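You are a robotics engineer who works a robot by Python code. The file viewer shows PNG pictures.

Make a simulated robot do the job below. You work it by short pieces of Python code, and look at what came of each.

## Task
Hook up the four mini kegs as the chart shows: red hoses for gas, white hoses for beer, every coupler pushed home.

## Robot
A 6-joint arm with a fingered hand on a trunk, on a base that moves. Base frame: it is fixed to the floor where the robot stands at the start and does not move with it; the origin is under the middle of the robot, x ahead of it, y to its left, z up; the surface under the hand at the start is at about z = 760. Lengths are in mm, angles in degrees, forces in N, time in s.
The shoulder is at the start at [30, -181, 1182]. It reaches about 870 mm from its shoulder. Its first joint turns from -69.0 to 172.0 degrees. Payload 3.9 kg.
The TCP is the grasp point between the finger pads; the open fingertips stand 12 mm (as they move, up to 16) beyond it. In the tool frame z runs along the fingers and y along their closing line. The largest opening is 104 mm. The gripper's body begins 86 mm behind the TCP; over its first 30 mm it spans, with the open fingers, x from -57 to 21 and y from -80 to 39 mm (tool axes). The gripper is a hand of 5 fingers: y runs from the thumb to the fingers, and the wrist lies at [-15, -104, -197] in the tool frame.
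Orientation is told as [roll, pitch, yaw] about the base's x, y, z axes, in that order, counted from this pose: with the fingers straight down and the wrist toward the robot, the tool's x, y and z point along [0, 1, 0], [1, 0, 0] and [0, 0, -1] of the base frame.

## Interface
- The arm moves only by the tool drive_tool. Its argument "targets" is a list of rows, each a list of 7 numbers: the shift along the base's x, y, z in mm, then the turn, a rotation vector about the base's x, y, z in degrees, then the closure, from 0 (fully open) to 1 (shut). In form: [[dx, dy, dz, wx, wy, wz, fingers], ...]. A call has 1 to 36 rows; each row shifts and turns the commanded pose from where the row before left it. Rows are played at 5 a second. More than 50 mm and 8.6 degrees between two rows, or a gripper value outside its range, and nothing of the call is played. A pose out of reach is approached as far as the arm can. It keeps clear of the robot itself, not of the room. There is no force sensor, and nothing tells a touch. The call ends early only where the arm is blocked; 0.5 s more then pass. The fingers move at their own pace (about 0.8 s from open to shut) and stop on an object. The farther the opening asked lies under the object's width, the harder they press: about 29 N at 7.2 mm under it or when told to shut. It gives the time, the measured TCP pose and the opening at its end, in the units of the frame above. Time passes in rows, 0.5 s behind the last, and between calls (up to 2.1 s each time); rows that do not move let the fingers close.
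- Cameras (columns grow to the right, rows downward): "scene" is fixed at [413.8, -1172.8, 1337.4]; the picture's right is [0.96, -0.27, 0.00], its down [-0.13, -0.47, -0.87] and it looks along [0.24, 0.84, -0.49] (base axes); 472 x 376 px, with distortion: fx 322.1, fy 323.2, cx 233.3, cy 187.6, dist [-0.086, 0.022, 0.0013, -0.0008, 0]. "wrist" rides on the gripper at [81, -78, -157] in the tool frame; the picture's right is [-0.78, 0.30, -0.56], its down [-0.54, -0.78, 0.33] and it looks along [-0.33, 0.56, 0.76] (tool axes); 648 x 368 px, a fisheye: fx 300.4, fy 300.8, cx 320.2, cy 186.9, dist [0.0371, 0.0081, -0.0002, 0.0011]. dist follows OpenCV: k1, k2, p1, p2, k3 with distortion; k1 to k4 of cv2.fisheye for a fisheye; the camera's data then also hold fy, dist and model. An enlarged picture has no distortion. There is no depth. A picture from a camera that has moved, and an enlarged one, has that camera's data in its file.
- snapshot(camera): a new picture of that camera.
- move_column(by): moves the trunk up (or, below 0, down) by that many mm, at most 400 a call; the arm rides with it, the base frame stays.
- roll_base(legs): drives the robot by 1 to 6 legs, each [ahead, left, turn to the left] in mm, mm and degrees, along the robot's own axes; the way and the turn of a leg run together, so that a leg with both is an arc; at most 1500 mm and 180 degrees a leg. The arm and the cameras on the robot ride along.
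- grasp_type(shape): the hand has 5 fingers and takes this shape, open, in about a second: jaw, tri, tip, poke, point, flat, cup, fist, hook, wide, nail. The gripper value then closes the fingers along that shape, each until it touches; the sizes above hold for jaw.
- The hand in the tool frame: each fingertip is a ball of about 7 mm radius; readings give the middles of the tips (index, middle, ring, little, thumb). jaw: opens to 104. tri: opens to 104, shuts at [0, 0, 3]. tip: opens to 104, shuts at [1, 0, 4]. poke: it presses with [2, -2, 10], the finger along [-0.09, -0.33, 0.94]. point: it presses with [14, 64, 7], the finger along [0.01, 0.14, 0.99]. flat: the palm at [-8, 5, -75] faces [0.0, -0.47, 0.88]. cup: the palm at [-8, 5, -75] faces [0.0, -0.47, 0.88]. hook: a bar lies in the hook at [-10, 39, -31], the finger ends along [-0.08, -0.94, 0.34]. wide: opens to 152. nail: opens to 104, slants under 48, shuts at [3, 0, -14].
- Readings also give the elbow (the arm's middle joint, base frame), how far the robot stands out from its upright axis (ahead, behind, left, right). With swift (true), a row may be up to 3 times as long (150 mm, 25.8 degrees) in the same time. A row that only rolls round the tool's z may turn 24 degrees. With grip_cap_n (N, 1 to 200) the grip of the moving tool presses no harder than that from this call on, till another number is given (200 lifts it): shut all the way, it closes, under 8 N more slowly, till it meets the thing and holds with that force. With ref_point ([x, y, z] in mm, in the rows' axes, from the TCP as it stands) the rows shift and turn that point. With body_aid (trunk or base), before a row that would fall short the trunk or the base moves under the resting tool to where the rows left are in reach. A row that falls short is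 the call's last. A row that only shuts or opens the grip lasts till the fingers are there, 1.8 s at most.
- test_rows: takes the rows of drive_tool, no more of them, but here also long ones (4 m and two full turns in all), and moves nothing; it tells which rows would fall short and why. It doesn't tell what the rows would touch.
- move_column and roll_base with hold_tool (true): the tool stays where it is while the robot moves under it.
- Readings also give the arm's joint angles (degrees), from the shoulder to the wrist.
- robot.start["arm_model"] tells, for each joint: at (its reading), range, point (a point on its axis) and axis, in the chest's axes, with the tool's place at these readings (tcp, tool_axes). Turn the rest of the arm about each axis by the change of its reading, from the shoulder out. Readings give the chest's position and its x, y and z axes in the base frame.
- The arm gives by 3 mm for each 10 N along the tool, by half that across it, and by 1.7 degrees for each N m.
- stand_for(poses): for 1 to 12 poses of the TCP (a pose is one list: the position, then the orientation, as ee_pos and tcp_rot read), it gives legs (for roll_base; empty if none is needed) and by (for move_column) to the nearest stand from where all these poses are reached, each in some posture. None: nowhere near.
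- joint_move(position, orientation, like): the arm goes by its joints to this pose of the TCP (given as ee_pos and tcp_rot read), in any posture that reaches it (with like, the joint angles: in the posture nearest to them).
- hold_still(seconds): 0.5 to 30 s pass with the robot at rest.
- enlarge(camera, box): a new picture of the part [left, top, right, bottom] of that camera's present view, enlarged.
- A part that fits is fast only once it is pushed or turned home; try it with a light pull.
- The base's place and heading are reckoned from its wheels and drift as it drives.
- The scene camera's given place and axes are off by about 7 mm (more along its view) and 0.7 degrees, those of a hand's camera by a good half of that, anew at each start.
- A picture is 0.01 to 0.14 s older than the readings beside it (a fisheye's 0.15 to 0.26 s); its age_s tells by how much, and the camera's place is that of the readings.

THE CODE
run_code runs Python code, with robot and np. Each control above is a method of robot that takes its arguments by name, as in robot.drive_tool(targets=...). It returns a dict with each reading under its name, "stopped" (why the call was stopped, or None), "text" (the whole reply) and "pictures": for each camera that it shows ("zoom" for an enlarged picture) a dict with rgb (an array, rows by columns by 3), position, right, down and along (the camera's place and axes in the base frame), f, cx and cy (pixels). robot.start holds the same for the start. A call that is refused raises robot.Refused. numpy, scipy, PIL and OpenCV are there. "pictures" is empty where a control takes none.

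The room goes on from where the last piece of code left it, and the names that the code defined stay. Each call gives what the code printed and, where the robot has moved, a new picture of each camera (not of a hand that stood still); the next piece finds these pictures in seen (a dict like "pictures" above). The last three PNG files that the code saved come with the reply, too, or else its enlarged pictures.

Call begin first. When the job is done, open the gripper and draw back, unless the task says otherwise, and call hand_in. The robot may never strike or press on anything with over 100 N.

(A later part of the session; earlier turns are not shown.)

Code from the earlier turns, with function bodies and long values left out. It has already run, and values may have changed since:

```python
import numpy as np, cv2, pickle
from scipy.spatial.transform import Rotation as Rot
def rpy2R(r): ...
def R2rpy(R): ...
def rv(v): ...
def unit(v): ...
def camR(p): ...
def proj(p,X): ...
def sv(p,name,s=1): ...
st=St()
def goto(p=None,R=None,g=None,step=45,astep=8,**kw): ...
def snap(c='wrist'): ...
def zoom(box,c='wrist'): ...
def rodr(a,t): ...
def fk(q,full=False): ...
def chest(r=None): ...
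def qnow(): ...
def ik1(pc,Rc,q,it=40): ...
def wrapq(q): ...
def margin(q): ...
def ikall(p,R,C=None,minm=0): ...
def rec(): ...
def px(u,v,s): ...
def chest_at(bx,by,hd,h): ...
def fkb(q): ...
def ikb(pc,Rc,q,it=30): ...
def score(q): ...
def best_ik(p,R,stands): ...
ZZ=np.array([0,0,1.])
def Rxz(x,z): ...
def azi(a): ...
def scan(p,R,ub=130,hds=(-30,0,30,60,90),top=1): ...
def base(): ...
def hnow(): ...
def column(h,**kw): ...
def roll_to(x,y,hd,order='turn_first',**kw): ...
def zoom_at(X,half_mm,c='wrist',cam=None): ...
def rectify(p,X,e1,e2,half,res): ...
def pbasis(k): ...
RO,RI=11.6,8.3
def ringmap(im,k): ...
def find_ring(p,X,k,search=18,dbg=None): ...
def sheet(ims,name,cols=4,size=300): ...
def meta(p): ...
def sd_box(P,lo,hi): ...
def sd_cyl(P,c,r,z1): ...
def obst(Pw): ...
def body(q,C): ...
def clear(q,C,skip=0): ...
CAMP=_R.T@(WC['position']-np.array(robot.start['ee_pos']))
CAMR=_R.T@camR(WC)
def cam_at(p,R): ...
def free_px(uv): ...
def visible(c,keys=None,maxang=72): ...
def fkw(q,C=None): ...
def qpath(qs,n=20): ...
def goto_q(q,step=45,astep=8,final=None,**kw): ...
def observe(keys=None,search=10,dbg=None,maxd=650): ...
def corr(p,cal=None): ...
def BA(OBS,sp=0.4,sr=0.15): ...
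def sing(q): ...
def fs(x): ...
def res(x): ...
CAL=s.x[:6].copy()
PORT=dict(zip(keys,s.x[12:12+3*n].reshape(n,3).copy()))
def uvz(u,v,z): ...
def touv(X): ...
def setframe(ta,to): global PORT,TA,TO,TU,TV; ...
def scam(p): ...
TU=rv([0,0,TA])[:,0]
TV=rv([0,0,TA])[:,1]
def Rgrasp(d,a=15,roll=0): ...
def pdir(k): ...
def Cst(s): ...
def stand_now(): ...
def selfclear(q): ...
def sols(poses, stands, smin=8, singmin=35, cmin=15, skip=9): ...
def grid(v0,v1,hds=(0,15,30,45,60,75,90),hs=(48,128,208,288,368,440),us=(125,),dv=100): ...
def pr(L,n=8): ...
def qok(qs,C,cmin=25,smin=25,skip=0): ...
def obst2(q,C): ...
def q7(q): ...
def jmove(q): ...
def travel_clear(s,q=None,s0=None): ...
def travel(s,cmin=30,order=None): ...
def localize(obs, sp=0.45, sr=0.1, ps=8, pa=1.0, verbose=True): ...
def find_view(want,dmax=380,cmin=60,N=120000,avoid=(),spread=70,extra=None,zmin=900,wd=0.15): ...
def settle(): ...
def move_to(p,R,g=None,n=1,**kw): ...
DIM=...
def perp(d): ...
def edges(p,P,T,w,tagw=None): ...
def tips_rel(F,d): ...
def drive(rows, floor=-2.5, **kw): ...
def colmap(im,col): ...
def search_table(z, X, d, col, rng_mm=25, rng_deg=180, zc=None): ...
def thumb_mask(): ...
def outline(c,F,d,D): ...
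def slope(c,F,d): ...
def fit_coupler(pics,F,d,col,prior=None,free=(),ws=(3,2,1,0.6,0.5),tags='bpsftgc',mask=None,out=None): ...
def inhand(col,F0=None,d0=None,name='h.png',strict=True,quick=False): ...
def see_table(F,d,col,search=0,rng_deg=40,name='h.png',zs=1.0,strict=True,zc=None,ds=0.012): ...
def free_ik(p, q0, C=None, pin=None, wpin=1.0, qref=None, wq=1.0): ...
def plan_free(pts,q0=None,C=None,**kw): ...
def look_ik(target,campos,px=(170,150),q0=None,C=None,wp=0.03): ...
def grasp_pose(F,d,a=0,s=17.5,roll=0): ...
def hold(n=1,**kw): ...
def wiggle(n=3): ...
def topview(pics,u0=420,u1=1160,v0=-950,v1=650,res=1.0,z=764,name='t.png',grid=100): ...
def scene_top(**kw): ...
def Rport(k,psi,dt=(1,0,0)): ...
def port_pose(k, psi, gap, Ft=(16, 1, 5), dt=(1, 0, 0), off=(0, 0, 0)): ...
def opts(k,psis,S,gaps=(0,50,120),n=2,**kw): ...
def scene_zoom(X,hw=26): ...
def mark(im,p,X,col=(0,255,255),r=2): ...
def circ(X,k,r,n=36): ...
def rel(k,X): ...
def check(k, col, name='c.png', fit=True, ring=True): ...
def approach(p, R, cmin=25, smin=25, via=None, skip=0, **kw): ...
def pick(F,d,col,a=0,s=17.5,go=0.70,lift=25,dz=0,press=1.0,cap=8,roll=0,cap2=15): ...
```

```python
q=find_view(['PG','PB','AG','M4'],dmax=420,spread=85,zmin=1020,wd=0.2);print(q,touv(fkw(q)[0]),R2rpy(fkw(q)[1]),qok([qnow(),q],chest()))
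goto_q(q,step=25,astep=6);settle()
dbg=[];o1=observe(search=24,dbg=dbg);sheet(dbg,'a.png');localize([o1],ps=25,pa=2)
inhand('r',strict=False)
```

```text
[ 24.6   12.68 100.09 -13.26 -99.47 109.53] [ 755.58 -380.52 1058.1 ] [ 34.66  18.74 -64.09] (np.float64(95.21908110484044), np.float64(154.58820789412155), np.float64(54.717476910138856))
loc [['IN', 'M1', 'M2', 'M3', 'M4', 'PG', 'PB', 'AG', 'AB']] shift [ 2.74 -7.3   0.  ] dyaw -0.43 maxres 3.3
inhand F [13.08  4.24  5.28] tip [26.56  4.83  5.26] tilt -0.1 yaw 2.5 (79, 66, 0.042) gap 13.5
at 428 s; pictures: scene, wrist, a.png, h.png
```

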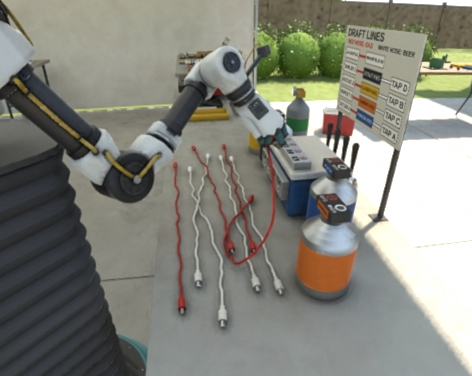

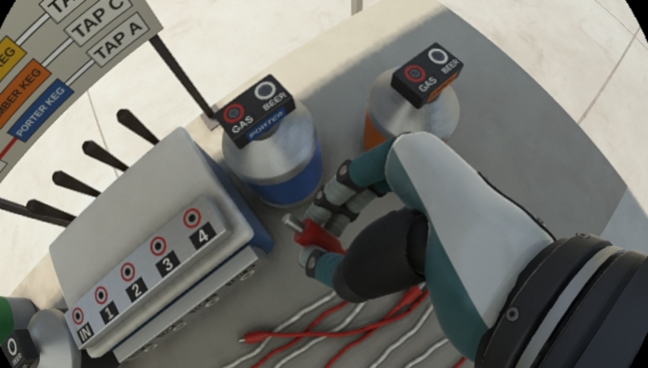

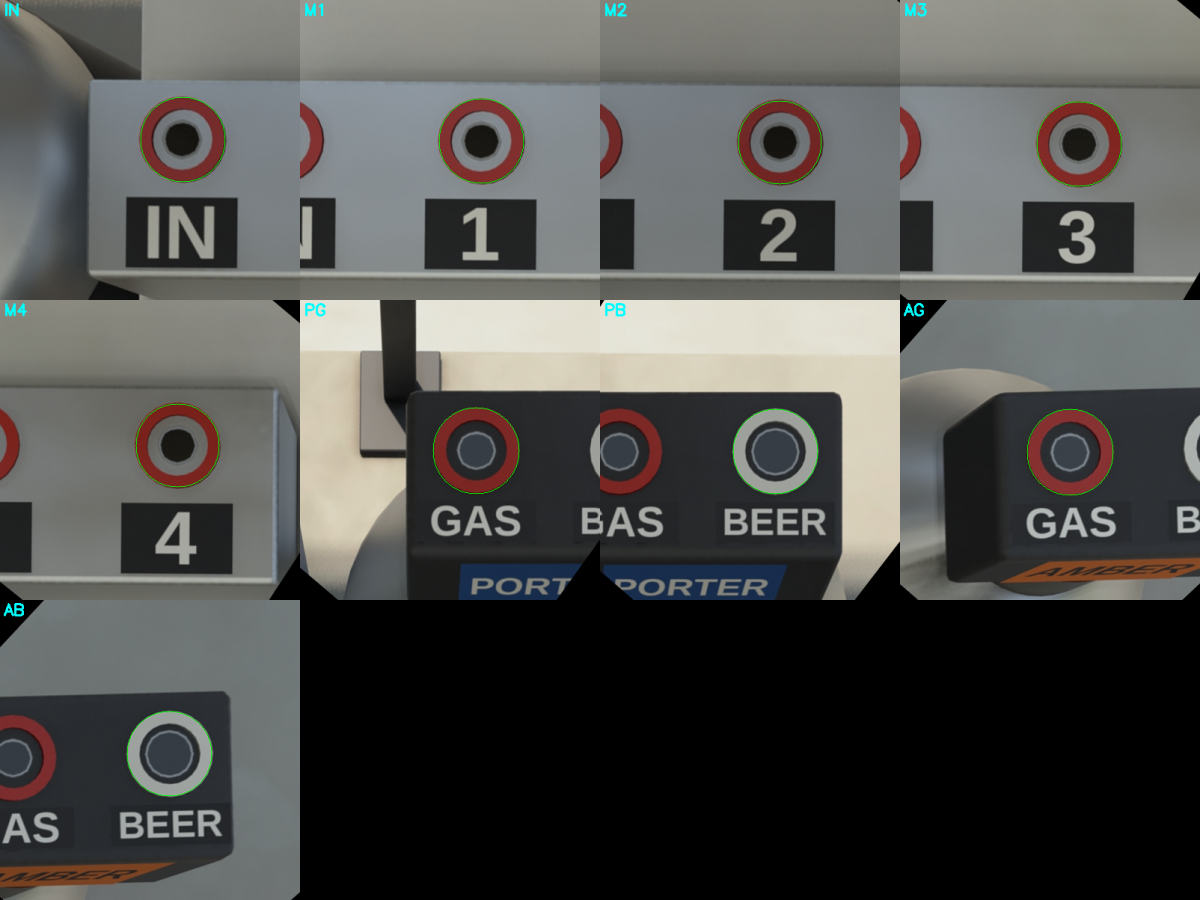

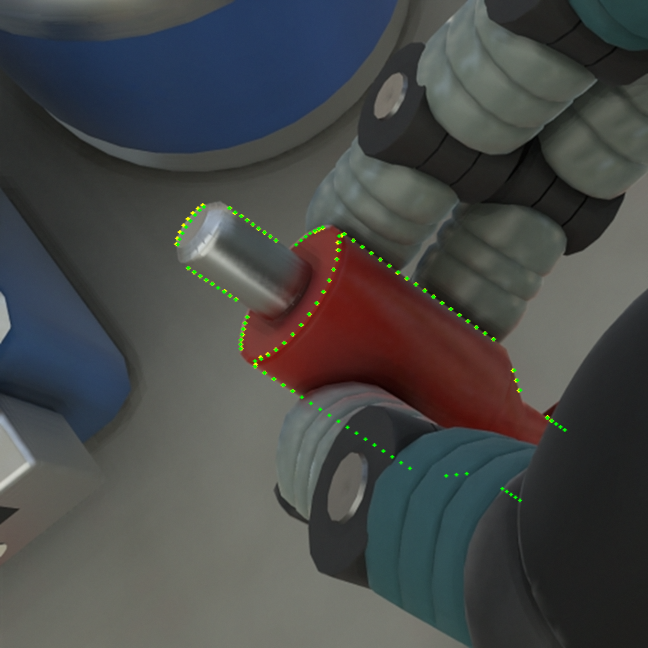

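```python
lib25=r'''
def trunk(h):
    # change the trunk height with the tool resting; checked first on the model
    q=qnow(); s=stand_now(); p,R=fkw(q)
    for hh in np.linspace(hnow(),h,8)[1:]:
        C=Cst((*s[:3],hh)); q,e=ik1(C[1].T@(p-C[0]),C[1].T@R,q)
        assert e<1 and margin(q)>2 and sing(q)[0]>20 and clear(q,C,skip=17)[0]>20,('trunk',hh,q.round(),e,sing(q),clear(q,C,skip=17))
    column(h,hold_tool=True)
'''
open('lib25.py','w').write(lib25); exec(lib25)
psi=-10
pH,RH=port_pose('PG',psi,150,st.Ft,st.dt)
pr(sols([(pH-60*TU,RH)],[(*stand_now()[:3],h) for h in (208,288,345,400,450)]))
trunk(400);print(qnow())
approach(pH-60*TU,RH,step=25,astep=6);print(qnow())
trunk(230);settle();print(qnow())
inhand('r',strict=False)
dbg=[];o2=observe(search=6,dbg=dbg);localize([o1,o2],ps=3,pa=0.5)
```

```text
34 (111, -497, 46, 288) [ 32.  30. 110.  -3. -54. -64.] [ 32.  30. 110.  -3. -54. -64.] 121
32 (111, -497, 46, 345) [ 25.  27. 105.  -9. -45. -60.] [ 25.  27. 105.  -9. -45. -60.] 157
30 (111, -497, 46, 400) [ 19.  25.  99. -16. -36. -55.] [ 19.  25.  99. -16. -36. -55.] 157
29 (111, -497, 46, 208) [ 48.  33. 115.   4. -69. -69.] [ 48.  33. 115.   4. -69. -69.] 75
29 (111, -497, 46, 208) [ -6. 118. 113.  -4. -46.  33.] [ -6. 118. 113.  -4. -46.  33.] 157
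28 (111, -497, 46, 450) [ 15.  23.  92. -24. -27. -47.] [ 15.  23.  92. -24. -27. -47.] 157
23 (111, -497, 46, 288) [-29. 124. 107. -17. -52.  52.] [-29. 124. 107. -17. -52.  52.] 157
18 (111, -497, 46, 345) [-42. 129. 102. -21. -57.  63.] [-42. 129. 102. -21. -57.  63.] 157
[  30.2   13.   103.1  -13.3 -106.9  106.7]
  no: [-54. 133.  98. -22. -62.  71.] 38 1 138
[ 19.3  23.9  99.2 -15.5 -35.9 -56.8]
[ 44.2  30.9 114.    1.6 -65.6 -68.7]
inhand F [11.56  1.06  7.28] tip [25.04  1.57  7.09] tilt -0.8 yaw 2.2 (78, 57, 0.05) gap 12.3
loc [['IN', 'M1', 'M2', 'M3', 'M4', 'PG', 'PB', 'AG', 'AB'], ['PG', 'PB']] shift [0.03 0.16 0.  ] dyaw 0.02 maxres 3.3
at 441 s; pictures: scene, wrist, h.png
```

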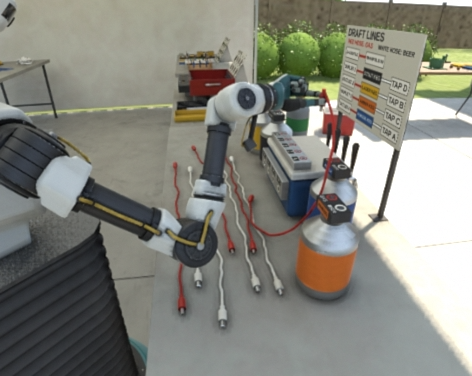

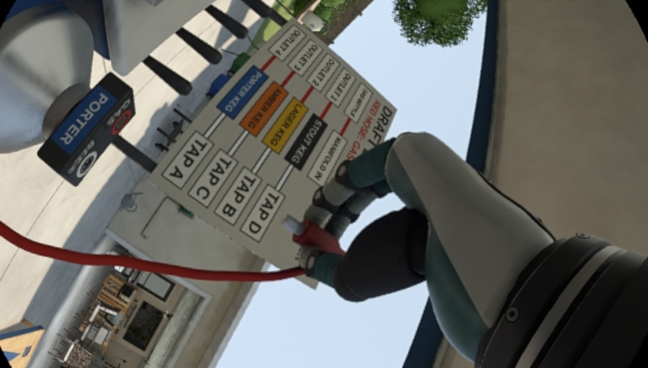

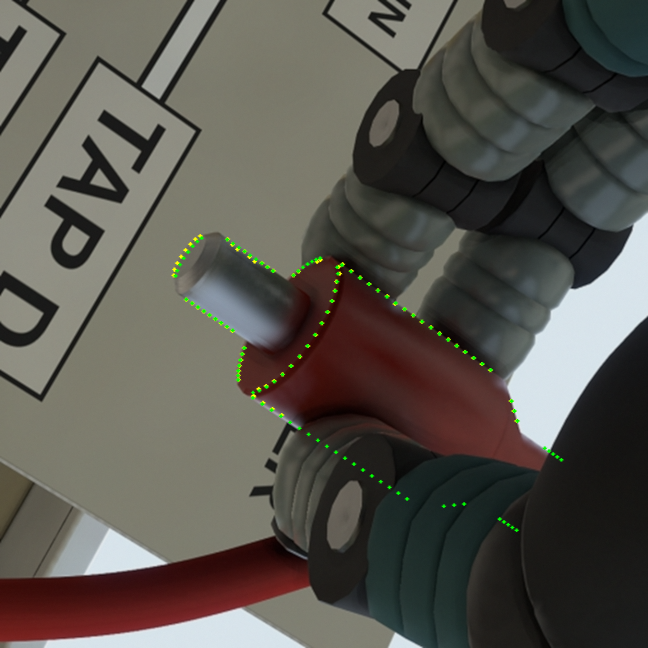

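```python
move_to(*port_pose('PG',psi,150,st.Ft,st.dt),step=25);settle()
o3=observe(['PG','PB'],search=5);localize([o1,o2,o3],ps=3,pa=0.5)
move_to(*port_pose('PG',psi,70,st.Ft,st.dt),step=20);settle();inhand('r',name='h.png')
move_to(*port_pose('PG',psi,26,st.Ft,st.dt),step=12);settle()
check('PG','r',fit=False,ring=False)
sv(st.zs,'b.png',2.5)
```

```text
loc [['IN', 'M1', 'M2', 'M3', 'M4', 'PG', 'PB', 'AG', 'AB'], ['PG', 'PB'], ['PG', 'PB']] shift [ 0.25 -0.05  0.  ] dyaw 0.0 maxres 3.2
inhand F [13.47  1.4   8.59] tip [26.94  1.58  7.71] tilt -3.7 yaw 0.8 (76, 60, 0.034) gap 12.3
tip [-0.69 -0.08 14.42] face [-0.71  0.01 27.92] axis off [-0.37 -0.1   0.  ]
at 450 s; pictures: scene, wrist, h.png, c.png, b.png
```

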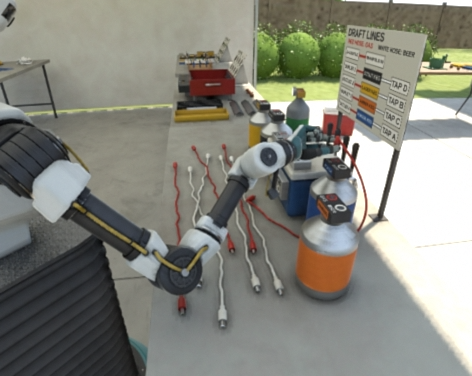

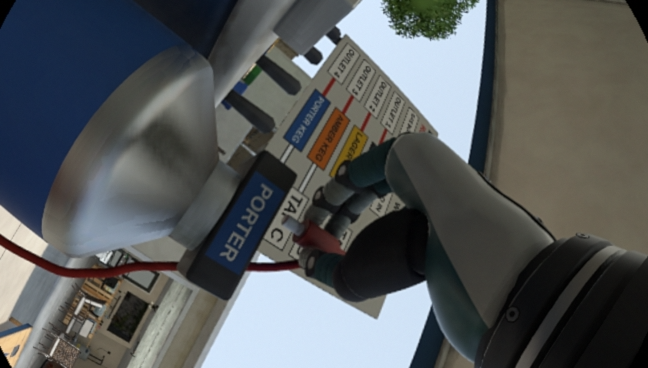

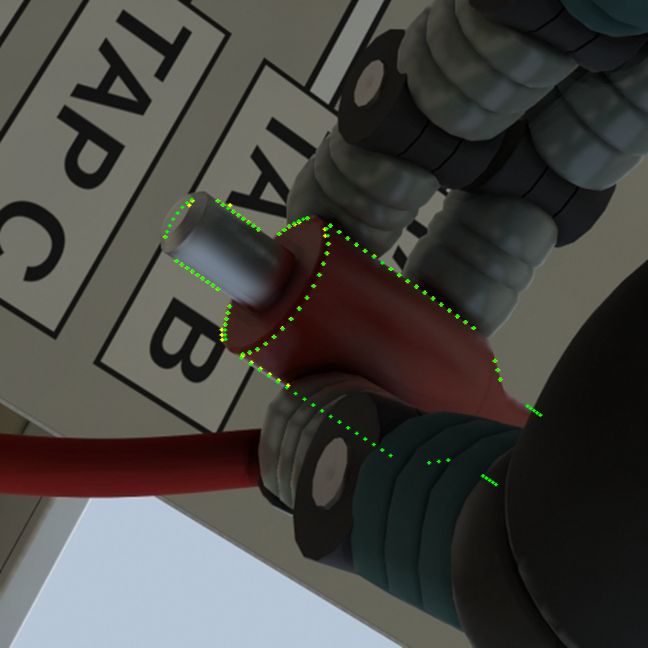

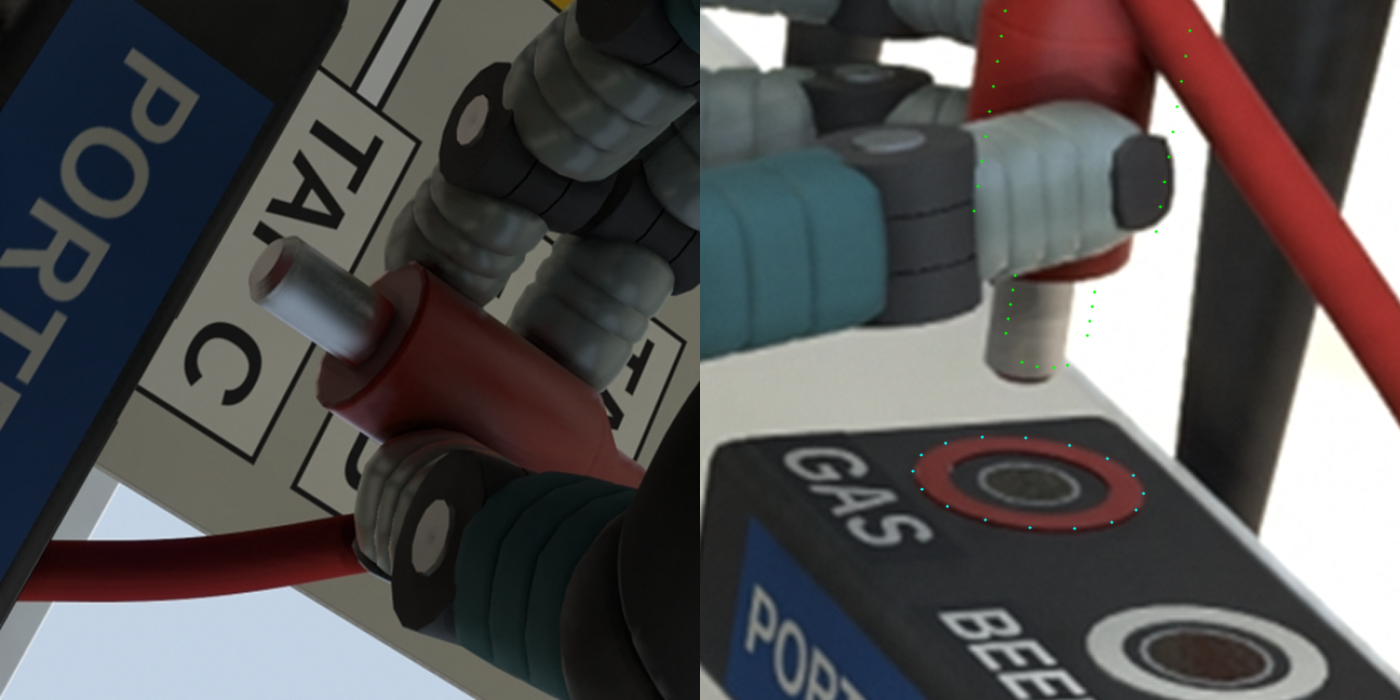

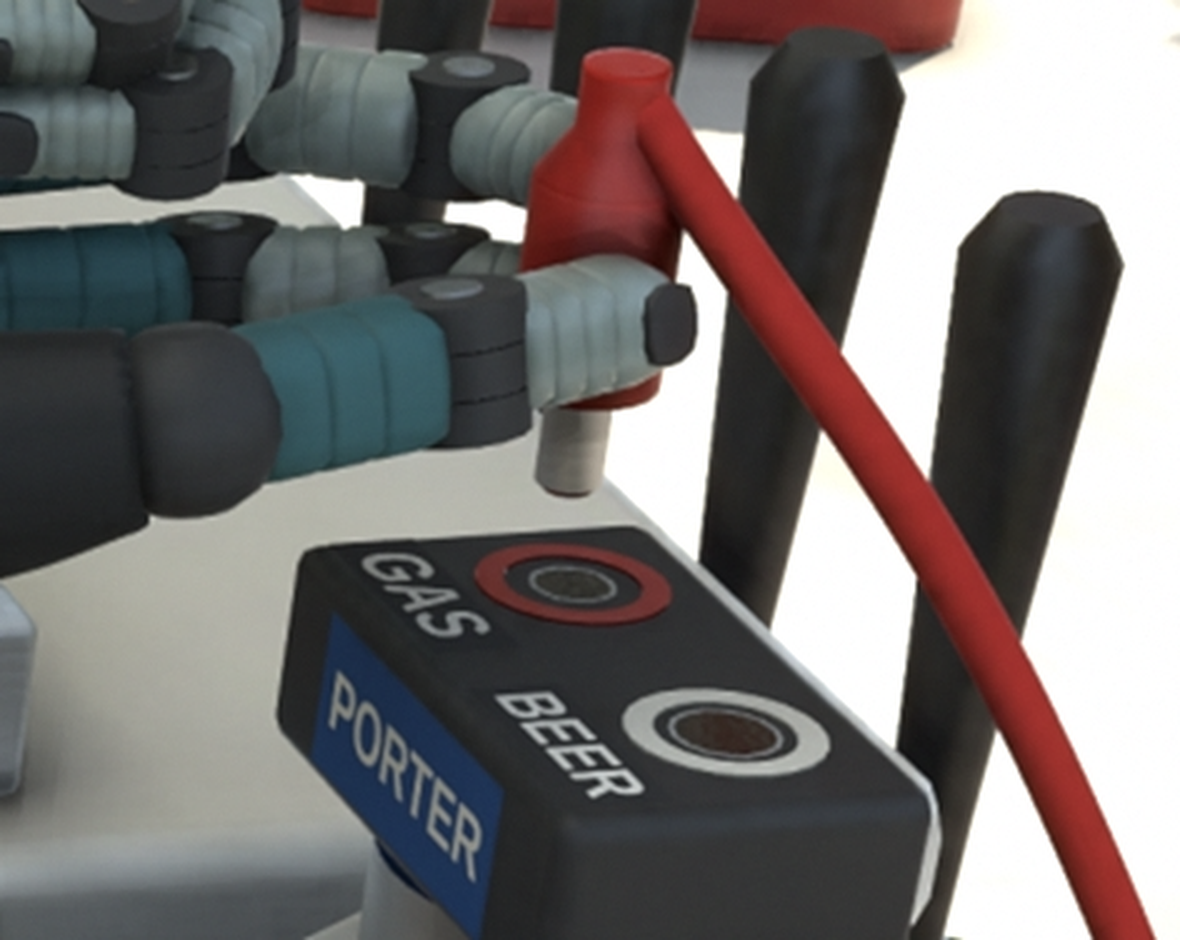

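```python
lib26=r'''
def hand_mask():
    T=np.array(st.r['fingertips']); R=st.R.copy(); P0=st.p.copy(); S=[]
    for o,r in (((0,0,0),8.2),((0,-4,-9),8.5),((0,-9,-19),10.5),((0,-13,-31),10),((0,-16,-44),11),((0,-20,-60),16)): S.append((T[4]+o,r))
    for t in T[:2]:
        for o,r in (((0,1,-1),7.8),((0,9,-6),8),((0,17,-11),9),((0,23,-22),9),((0,29,-33),10)): S.append((t+o,r))
    S=[(P0+R@np.array(x),r) for x,r in S]
    def mask(p,P):
        r=P-p['position']; L=np.linalg.norm(r,axis=1); r=r/L[:,None]; ok=np.ones(len(P),bool)
        for X,rad in S: ok&=(np.linalg.norm(np.cross(X-p['position'],r),axis=1)>rad)|((X-p['position'])@r.T>L+2)
        return ok
    return mask
def up(z,s):
    return dict(meta(z),rgb=cv2.resize(z['rgb'],None,fx=s,fy=s,interpolation=cv2.INTER_CUBIC),f=z['f']*s,cx=(z['cx']+.5)*s-.5,cy=(z['cy']+.5)*s-.5)
def fit_scene(F,d,col,mask,hw=26,shifts=(0,-2,2,-4,4),tags='bpstc',wt=4):
    zs=scene_zoom(F-8*d,hw); v=unit(F-zs['position']); lat=unit(np.cross(v,d)); nd=np.cross(d,lat); best=None
    for sh in shifts:
        F0=F+sh*lat
        r=fit_coupler([zs],F0,d,col,ws=(2,1.4,1,.8),mask=mask,tags=tags,prior=lambda F1,d1,D:np.array([(F1-F0)@v/0.1,(d1-d)@nd/0.002,(F1-F0)@d/1.0,np.degrees((d1-d)@lat)/wt]))
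        sc=r[3][1]+0.5*r[3][0]-100*r[3][2]-0.5*abs((r[0]-F)@lat)
        if best is None or sc>best[0]: best=(sc,r)
    return zs,best[1]
def draw(z,F,d,col,s=1,crop=None,k=None,tags='bpstcfg'):
    z=up(z,s); im=z['rgb']; P,_,G=outline(z['position'],F,d,dict(DIM[col],front=slope(z['position'],F,d))); mark(im,z,P[np.isin(G,list(tags))],(0,255,0),1.2)
    if k: mark(im,z,circ(PORT[k],k,RO,20),r=1.4); mark(im,z,PORT[k]-np.linspace(0,12,5)[:,None]*pdir(k),(255,255,0),1.6)
    if crop:
        X=F-5*d; u=proj(z,X); w=int(np.linalg.norm(proj(z,X+crop*camR(z)[:,0])-u)); im=cv2.getRectSubPix(im,(2*w,2*w),tuple(map(float,u)))
    return im
def stereo(k,col,name='c.png',use_scene=True):
    inhand(col,name=None,strict=False); zw=st.hz; Fw=st.p+st.R@st.Ft; dw=st.R@st.dt; F,d=Fw,dw
    zs,(Fs,ds,_,qq)=fit_scene(Fw,dw,col,hand_mask())
    nw=unit(np.cross(Fw-zw['position'],dw)); ns=unit(np.cross(Fs-zs['position'],ds)); ang=np.degrees(np.arcsin(np.linalg.norm(np.cross(nw,ns))))
    if use_scene and qq[0]>=12:
        r=unit(Fw-zw['position']); t=((Fs-Fw)@ns)/(r@ns); F=Fw+t*r
        d=np.cross(nw,ns); d=unit(d*np.sign(d@dw)); print('scene fit',qq,'views',round(ang),'depth change',round(t,1),'axis change',round(np.degrees(np.arccos(min(1,d@dw))),1))
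        st.Ft=st.R.T@(F-st.p); st.dt=st.R.T@d
    st.zs=zs; print('  tip',rel(k,F+13.2*d),'face',rel(k,F),'axis off',np.degrees(np.cross(pdir(k),d))@np.array([TU,TV,ZZ]).T,'Ft',st.Ft,'dt',st.dt)
    if name: sheet([draw(zw,F,d,col),draw(zs,F,d,col,4,42,k,'bpst')],name,cols=2,size=700)
    return F,d
'''
open('lib26.py','w').write(lib26); exec(lib26)
F,d=stereo('PG','r')
```

```text
inhand F [13.65  0.82  5.85] tip [27.13  1.5   5.75] tilt -0.4 yaw 2.9 (83, 64, 0.047) gap 12.3
scene fit (56, 39, 0.107) views 45 depth change 0.4 axis change 2.4
  tip [-2.8   0.12 14.55] face [-3.13  0.02 27.74] axis off [ 0.41 -1.43  0.  ] Ft [13.5  1.   6.2] dt [ 1.    0.03 -0.04]
at 450 s; pictures: c.png
```

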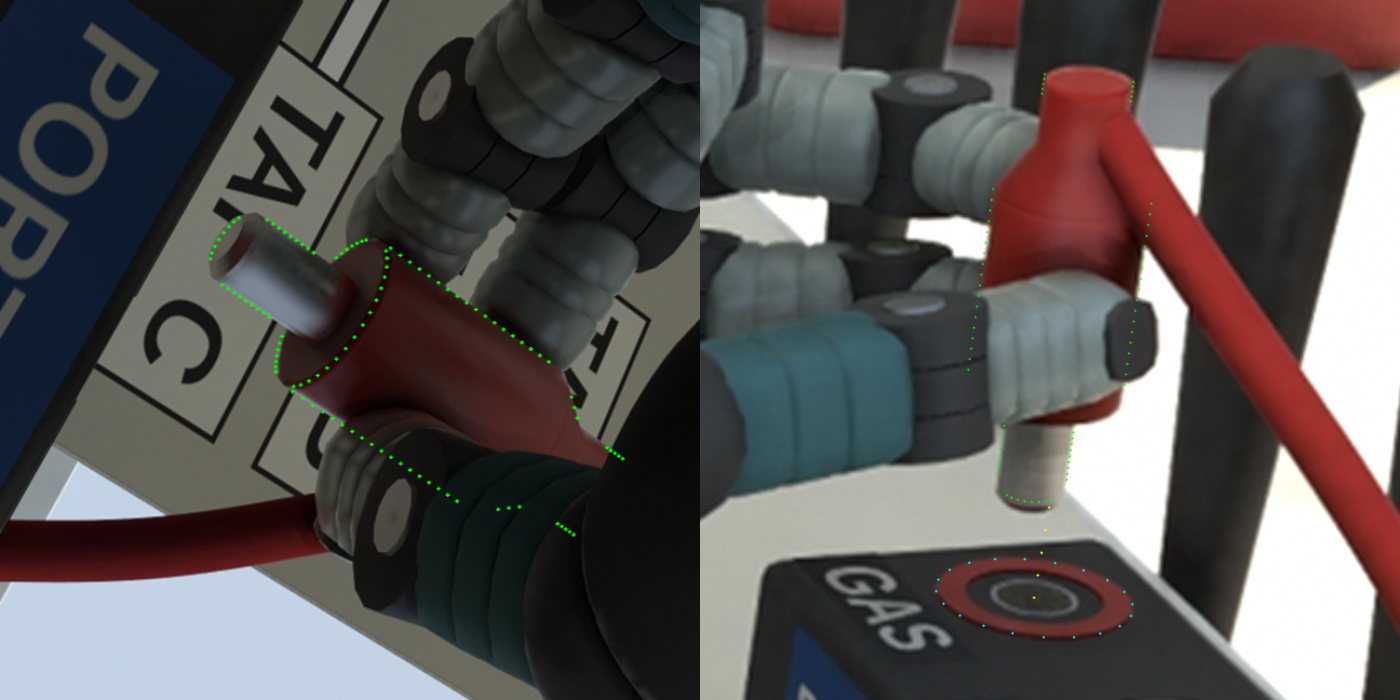

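```python
lib27=r'''
LP=13.2
def align(k,F,d,h,gain=1.0,rot=True,off=(0,0,0),step=6):
    # relative move that brings the pin's tip to h before the port, along its axis
    tip=F+LP*d; w=np.degrees(np.cross(d,pdir(k))) if rot else np.zeros(3)
    if np.linalg.norm(w)<0.8: w=w*0
    assert np.linalg.norm(w)<15; dR=rv(w); e=PORT[k]+np.array(off)-h*pdir(k)-tip; ax=(e@pdir(k))*pdir(k); e=ax+gain*(e-ax); assert np.linalg.norm(e)<80
    dp=tip+e+dR@(st.p-tip)-st.p
    goto(st.cp+dp,dR@st.cR,step=step); settle()
'''
open('lib27.py','w').write(lib27); exec(lib27)
align('PG',F,d,4)
F,d=stereo('PG','r');print(st.cp-st.p)
```

```text
inhand F [11.36  2.91  8.05] tip [24.85  3.42  7.8 ] tilt -1.1 yaw 2.2 (57, 48, 0.042) gap 12.3
scene fit (66, 44, 0.075) views 45 depth change -0.9 axis change 1.2
  tip [1.71 2.59 4.81] face [ 1.6   2.62 18.01] axis off [-0.1  -0.51  0.  ] Ft [11.68  2.52  7.3 ] dt [ 1.    0.03 -0.04]
[ 0.24 -1.36 -0.88]
at 452 s; pictures: scene, wrist, c.png
```

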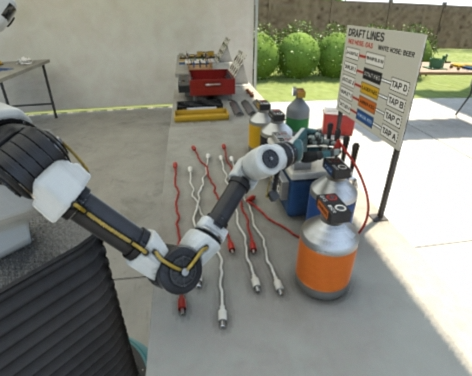

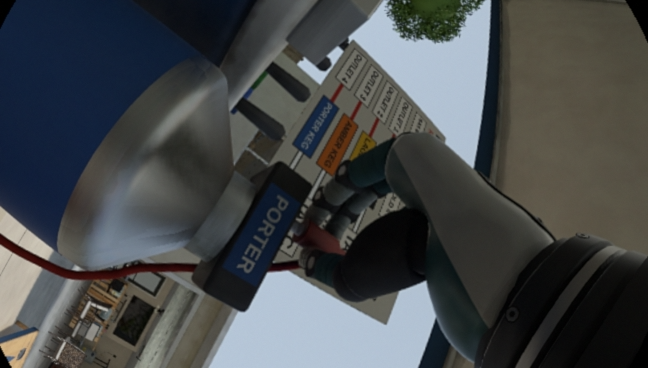

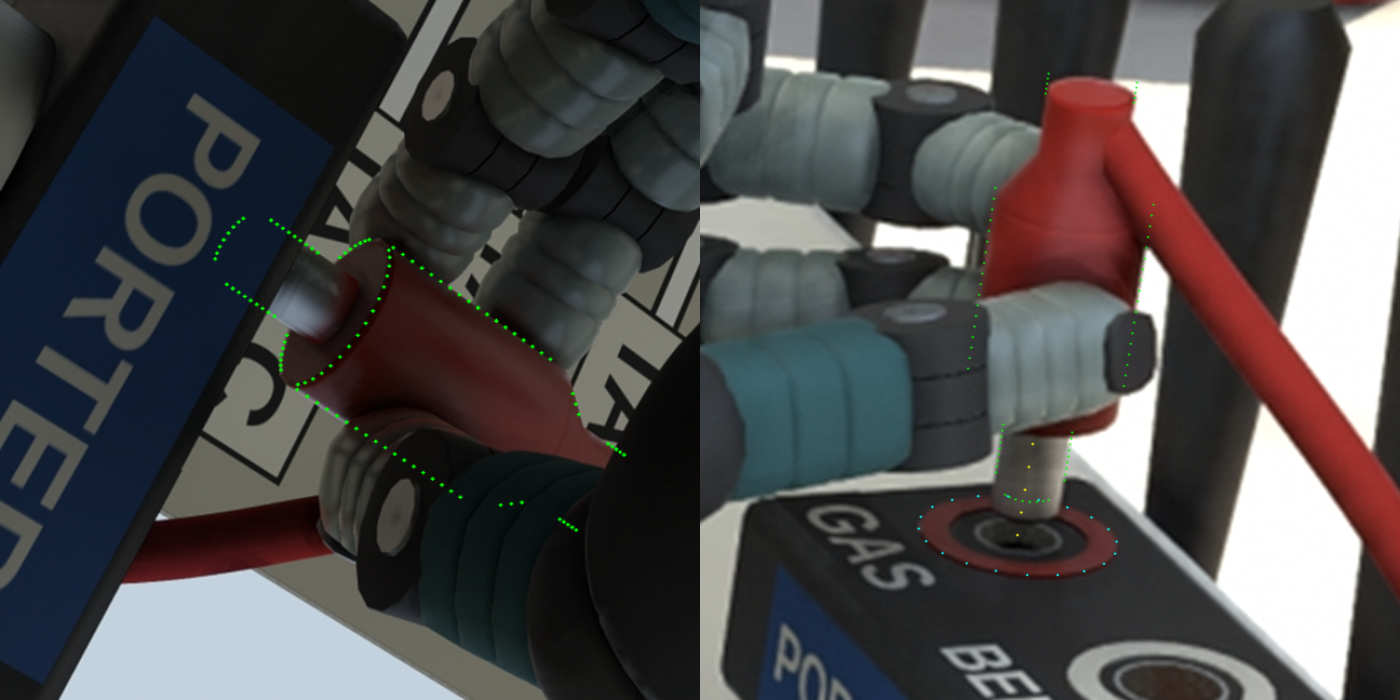

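```python
r=robot.snapshot(camera='wrist');print({k:v for k,v in r.items() if k in('ee_pos','tcp_rot','clock')},st.r['ee_pos'],st.r['tcp_rot'])
p=r['pictures']['wrist'];print(st.R.T@(p['position']-st.p),CAMP,Rot.from_matrix((st.R@CAMR).T@camR(p)).as_rotvec(degrees=True))
for i in range(4):
    settle();p=snap();print(st.r['ee_pos'],st.r['tcp_rot'],st.r['joint angles'],st.R.T@(p['position']-st.p)-CAMP,Rot.from_matrix((st.R@CAMR).T@camR(p)).as_rotvec(degrees=True))
    inhand('r',name=None,strict=False)
```

```text
{} [851.9, -521.8, 1015.9] [-92.7, 1.6, 71.0]
[  79.72  -78.14 -156.73] [  79.67  -78.8  -157.06] [ 0.04  0.03 -0.13]
[851.9, -521.8, 1016.0] [-92.7, 1.6, 71.0] [31.4, 30.2, 0.0, 95.5, -9.6, -34.0, -57.6] [0.15 0.67 0.32] [ 0.03  0.04 -0.13]
inhand F [11.42  2.93  8.13] tip [24.91  3.43  7.86] tilt -1.1 yaw 2.1 (58, 48, 0.046) gap 12.3
[851.9, -521.8, 1016.0] [-92.7, 1.6, 71.0] [31.4, 30.2, 0.0, 95.5, -9.6, -34.0, -57.6] [0.15 0.67 0.32] [ 0.03  0.04 -0.13]
inhand F [11.44  2.89  8.01] tip [24.93  3.39  7.75] tilt -1.1 yaw 2.1 (57, 48, 0.044) gap 12.3
[851.9, -521.8, 1016.0] [-92.7, 1.6, 71.0] [31.4, 30.2, 0.0, 95.5, -9.6, -34.0, -57.6] [0.15 0.57 0.35] [ 0.03  0.03 -0.14]
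inhand F [11.52  2.72  7.89] tip [25.01  3.25  7.63] tilt -1.1 yaw 2.3 (58, 49, 0.037) gap 12.3
[851.9, -521.8, 1016.0] [-92.7, 1.6, 71.0] [31.4, 30.2, 0.0, 95.5, -9.6, -34.0, -57.6] [0.15 0.67 0.32] [ 0.03  0.04 -0.13]
inhand F [11.49  2.83  7.91] tip [24.98  3.33  7.64] tilt -1.2 yaw 2.1 (58, 49, 0.041) gap 12.3
at 454 s; pictures: scene, wrist, 781_zoom.png, 785_zoom.png, 789_zoom.png
```

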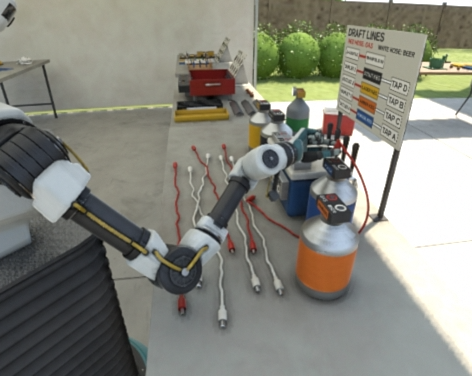

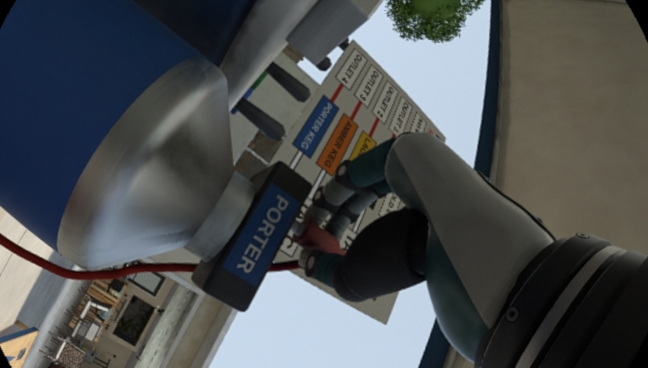

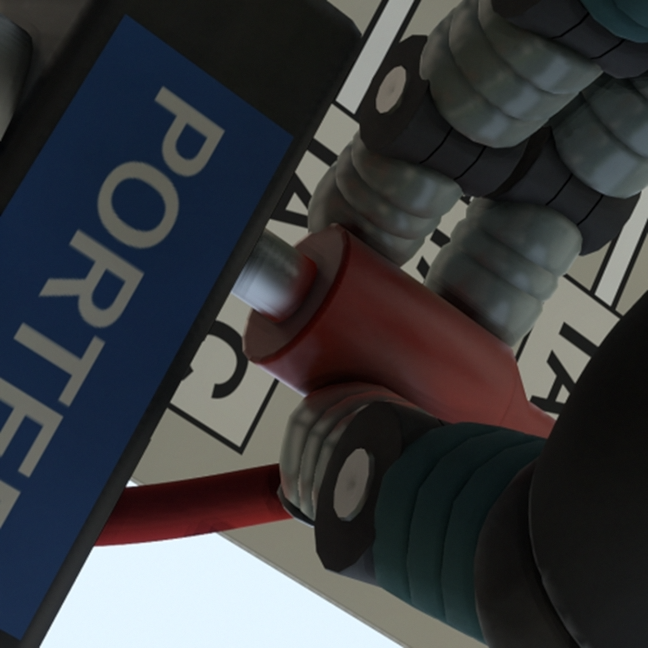

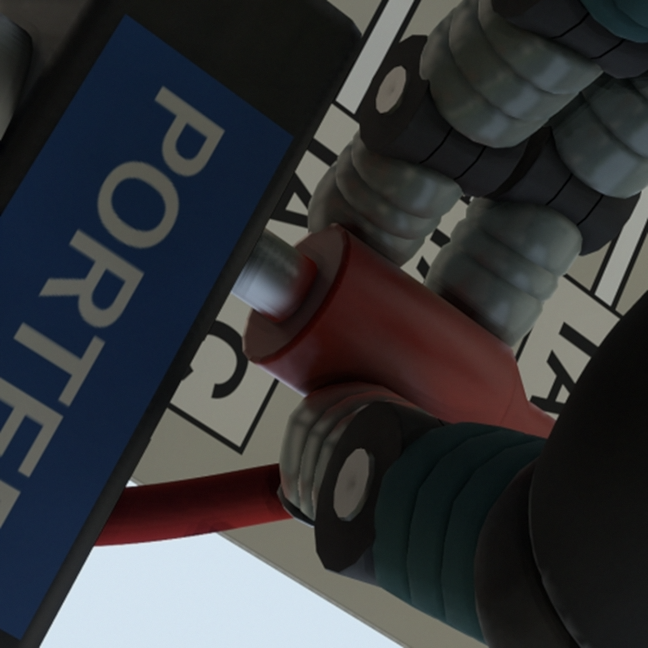

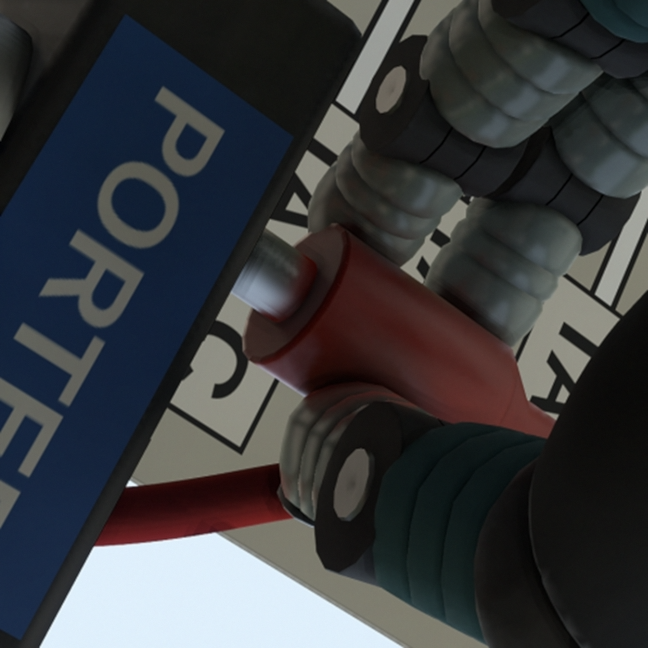

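```python
lib28=r'''
MOUNT=[]
def upd(r):
    st.r=r
    if 'ee_pos' in r:
        st.p=np.array(r['ee_pos'],float); st.R=rpy2R(r['tcp_rot']); st.pe=st.p.copy(); st.Re=st.R.copy()
    if r.get('stopped'): print('STOPPED:',r['stopped'])
    return r
def fuse(p):
    # the wrist picture's own pose and the arm reading have separate noise: use their mean for both
    global CAMP,CAMR
    M=camR(p); cp=st.Re.T@(p['position']-st.pe); cr=st.Re.T@M
    if np.linalg.norm(cp-CAMP)>6: print('pose mismatch',cp-CAMP); return p
    if not MOUNT or np.linalg.norm(MOUNT[-1][2]-st.pe)>1.0:
        MOUNT.append((cp,cr,st.pe.copy()))
        CAMP=np.clip(np.mean([m[0] for m in MOUNT]+[[81,-78,-157]]*4,0),[80.5,-78.5,-157.5],[81.5,-77.5,-156.5]); CAMR=Rot.from_matrix([m[1] for m in MOUNT]).mean().as_matrix()
    Rc=M@CAMR.T; R=rv(0.5*Rot.from_matrix(Rc@st.Re.T).as_rotvec(degrees=True))@st.Re
    st.R=R; st.p=0.6*st.pe+0.4*(p['position']-Rc@CAMP); M=R@CAMR
    return dict(p,position=st.p+R@CAMP,right=M[:,0],down=M[:,1],along=M[:,2])
def snap(c='wrist'):
    p=robot.snapshot(camera=c)['pictures'][c]; return fuse(p) if c=='wrist' else p
def zoom(box,c='wrist'):
    W,H=(648,368) if c=='wrist' else (472,376); box=np.clip(box,0,[W,H,W,H])
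    p=robot.enlarge(camera=c,box=[int(round(b)) for b in box])['pictures']['zoom']; return fuse(p) if c=='wrist' else p
'''
open('lib28.py','w').write(lib28); exec(lib28)
MOUNT.append((CAMP.copy(),CAMR.copy(),np.zeros(3)))
settle();F,d=stereo('PG','r');print(st.cp-st.p,CAMP)
```

```text
inhand F [11.98  3.18  8.63] tip [25.47  3.62  8.37] tilt -1.1 yaw 1.8 (59, 49, 0.049) gap 12.3
scene fit (65, 46, 0.081) views 45 depth change -1.7 axis change 1.4
  tip [1.64 2.45 4.33] face [ 1.58  2.57 17.53] axis off [-0.5  -0.28  0.  ] Ft [12.59  2.45  7.19] dt [ 1.    0.02 -0.04]
[ 0.17 -1.39 -1.3 ] [  80.58  -78.16 -156.97]
at 455 s; pictures: scene, wrist, c.png
```

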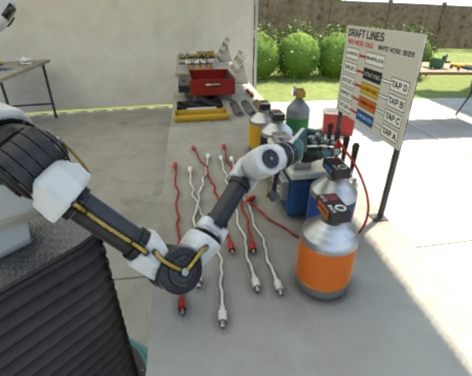

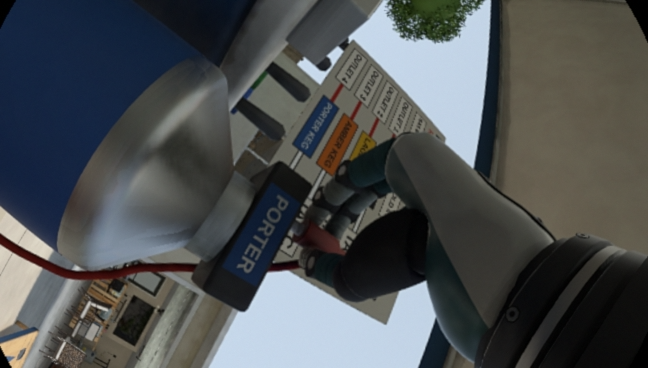

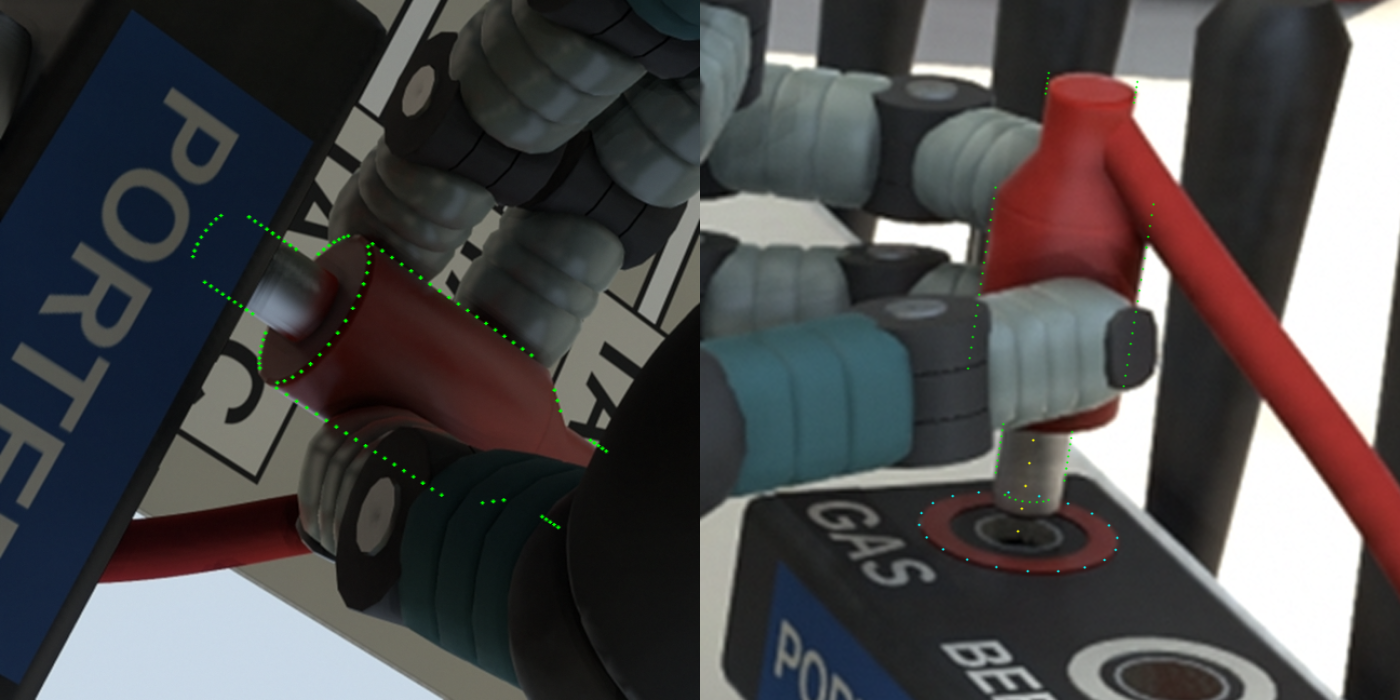

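```python
lib29=r'''
def avg_pose(ax,n=6,amp=2.5,verbose=False):
    # average the noisy pose readings over small moves back and forth along ax
    E=[];W=[]
    for i in range(n):
        goto(st.cp+(amp if i%2==0 else -amp)*np.array(ax)); snap()
        E.append(st.p-st.cp); W.append(Rot.from_matrix(st.R@st.cR.T).as_rotvec(degrees=True))
    if verbose: print(np.c_[np.array(E)@np.array([TU,TV,ZZ]).T,W])
    st.off=np.mean(E,0); st.woff=np.mean(W,0); return np.std(E,0)
def best_pose(): return st.cp+st.off,rv(st.woff)@st.cR
def stereo(k,col,name='c.png',use_scene=True,refit=True):
    if refit: inhand(col,name=None,strict=False)
    else: st.hz=corr(zoom_at(st.p+st.R@st.Ft-5*st.R@st.dt,36,cam=corr(snap())))
    imw=draw(st.hz,st.p+st.R@st.Ft,st.R@st.dt,col)
    P,R=best_pose(); c=P+R@(CAMP+CAMR@CAL[:3]); Fw=P+R@st.Ft; dw=R@st.dt; F,d=Fw,dw
    zs,(Fs,ds,_,qq)=fit_scene(Fw,dw,col,hand_mask())
    nw=unit(np.cross(Fw-c,dw)); ns=unit(np.cross(Fs-zs['position'],ds)); ang=np.degrees(np.arcsin(np.linalg.norm(np.cross(nw,ns))))
    r=unit(Fw-c); t=((Fs-Fw)@ns)/(r@ns)
    print('scene fit',qq,'views',round(ang),'depth change',round(t,1),'scene lateral',round((Fs-Fw)@ns,2))
    if use_scene and qq[0]>=12 and abs(t)<6:
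        F=Fw+t*r; d=np.cross(nw,ns); d=unit(d*np.sign(d@dw))
        if d@dw<np.cos(np.radians(6)): d=dw
        st.Ft=R.T@(F-P); st.dt=R.T@d
    st.zs=zs; print('  tip',rel(k,F+LP*d),'face',rel(k,F),'axis off',np.degrees(np.cross(pdir(k),d))@np.array([TU,TV,ZZ]).T,'Ft',st.Ft,'dt',st.dt)
    if name: sheet([imw,draw(zs,F,d,col,4,42,k,'bpst')],name,cols=2,size=700)
    return F,d
'''
open('lib29.py','w').write(lib29); exec(lib29)
goto(st.cp+[0,0,10])
avg_pose(ZZ,8,verbose=True);settle()
F,d=stereo('PG','r')
```

```text
[[ 0.88  0.82  1.95 -0.27 -0.26 -0.05]
 [ 0.93  0.75  1.67 -0.32 -0.22 -0.07]
 [ 0.81  0.16  1.29 -0.29 -0.27  0.04]
 [ 1.39  0.86  0.94 -0.28 -0.25 -0.02]
 [ 0.78  0.68  1.15 -0.28 -0.21 -0.06]
 [ 0.84  1.25  1.99 -0.25 -0.27 -0.03]
 [ 1.7   0.64  2.14 -0.3  -0.23 -0.02]
 [-0.31  1.51  1.95 -0.3  -0.19 -0.01]]
inhand F [13.75  0.79  4.33] tip [27.24  1.49  4.27] tilt -0.3 yaw 3.0 (83, 67, 0.049) gap 12.3
scene fit (62, 41, 0.093) views 45 depth change 0.3 scene lateral -0.19
  tip [ 0.1   1.   13.52] face [ 0.05  0.96 26.72] axis off [ 0.17 -0.25  0.  ] Ft [13.65  0.91  4.58] dt [ 1.    0.03 -0.04]
at 460 s; pictures: scene, wrist, c.png
```

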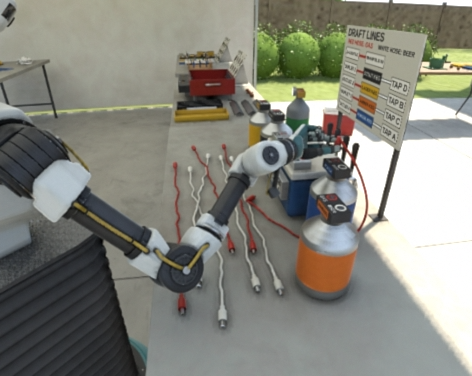

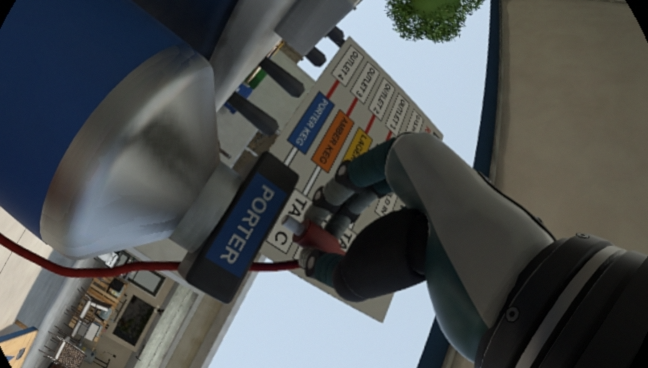

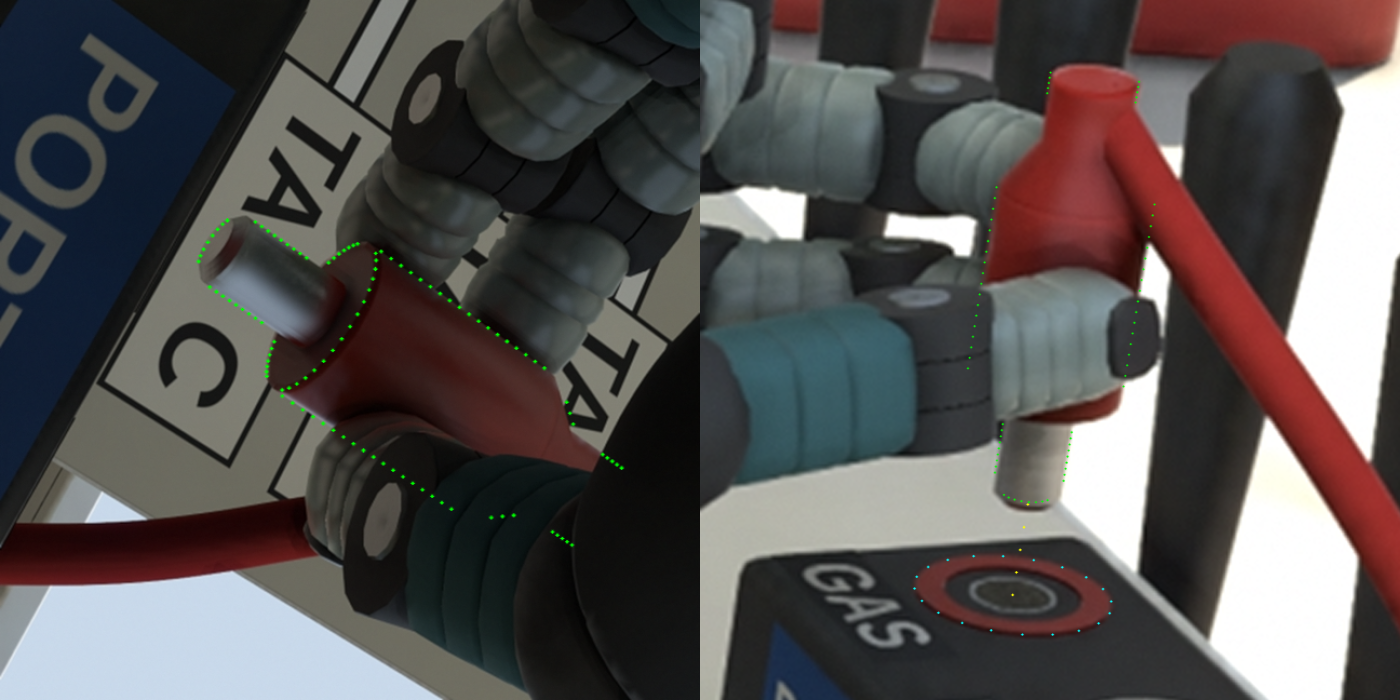

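```python
align('PG',F,d,3,gain=0.9)
def look(k,col=None):
    zs=scene_zoom(PORT[k]-15*pdir(k)); z=up(zs,4); X=PORT[k]-18*pdir(k); u=proj(z,X); w=int(np.linalg.norm(proj(z,X+38*camR(z)[:,0])-u)); return cv2.getRectSubPix(z['rgb'],(2*w,2*w),tuple(map(float,u)))
ims=[look('PG')]
for dz in (4,4):
    goto(st.cp+dz*pdir('PG'),step=2);settle();snap();print(st.p-st.cp-st.off,st.r['finger_gap']);ims.append(look('PG'))
sheet(ims,'c.png',cols=3,size=550)
```

```text
[-0.79  1.3  -0.09] 12.2
[0.09 1.55 1.54] 12.2
at 464 s; pictures: scene, wrist, c.png
```

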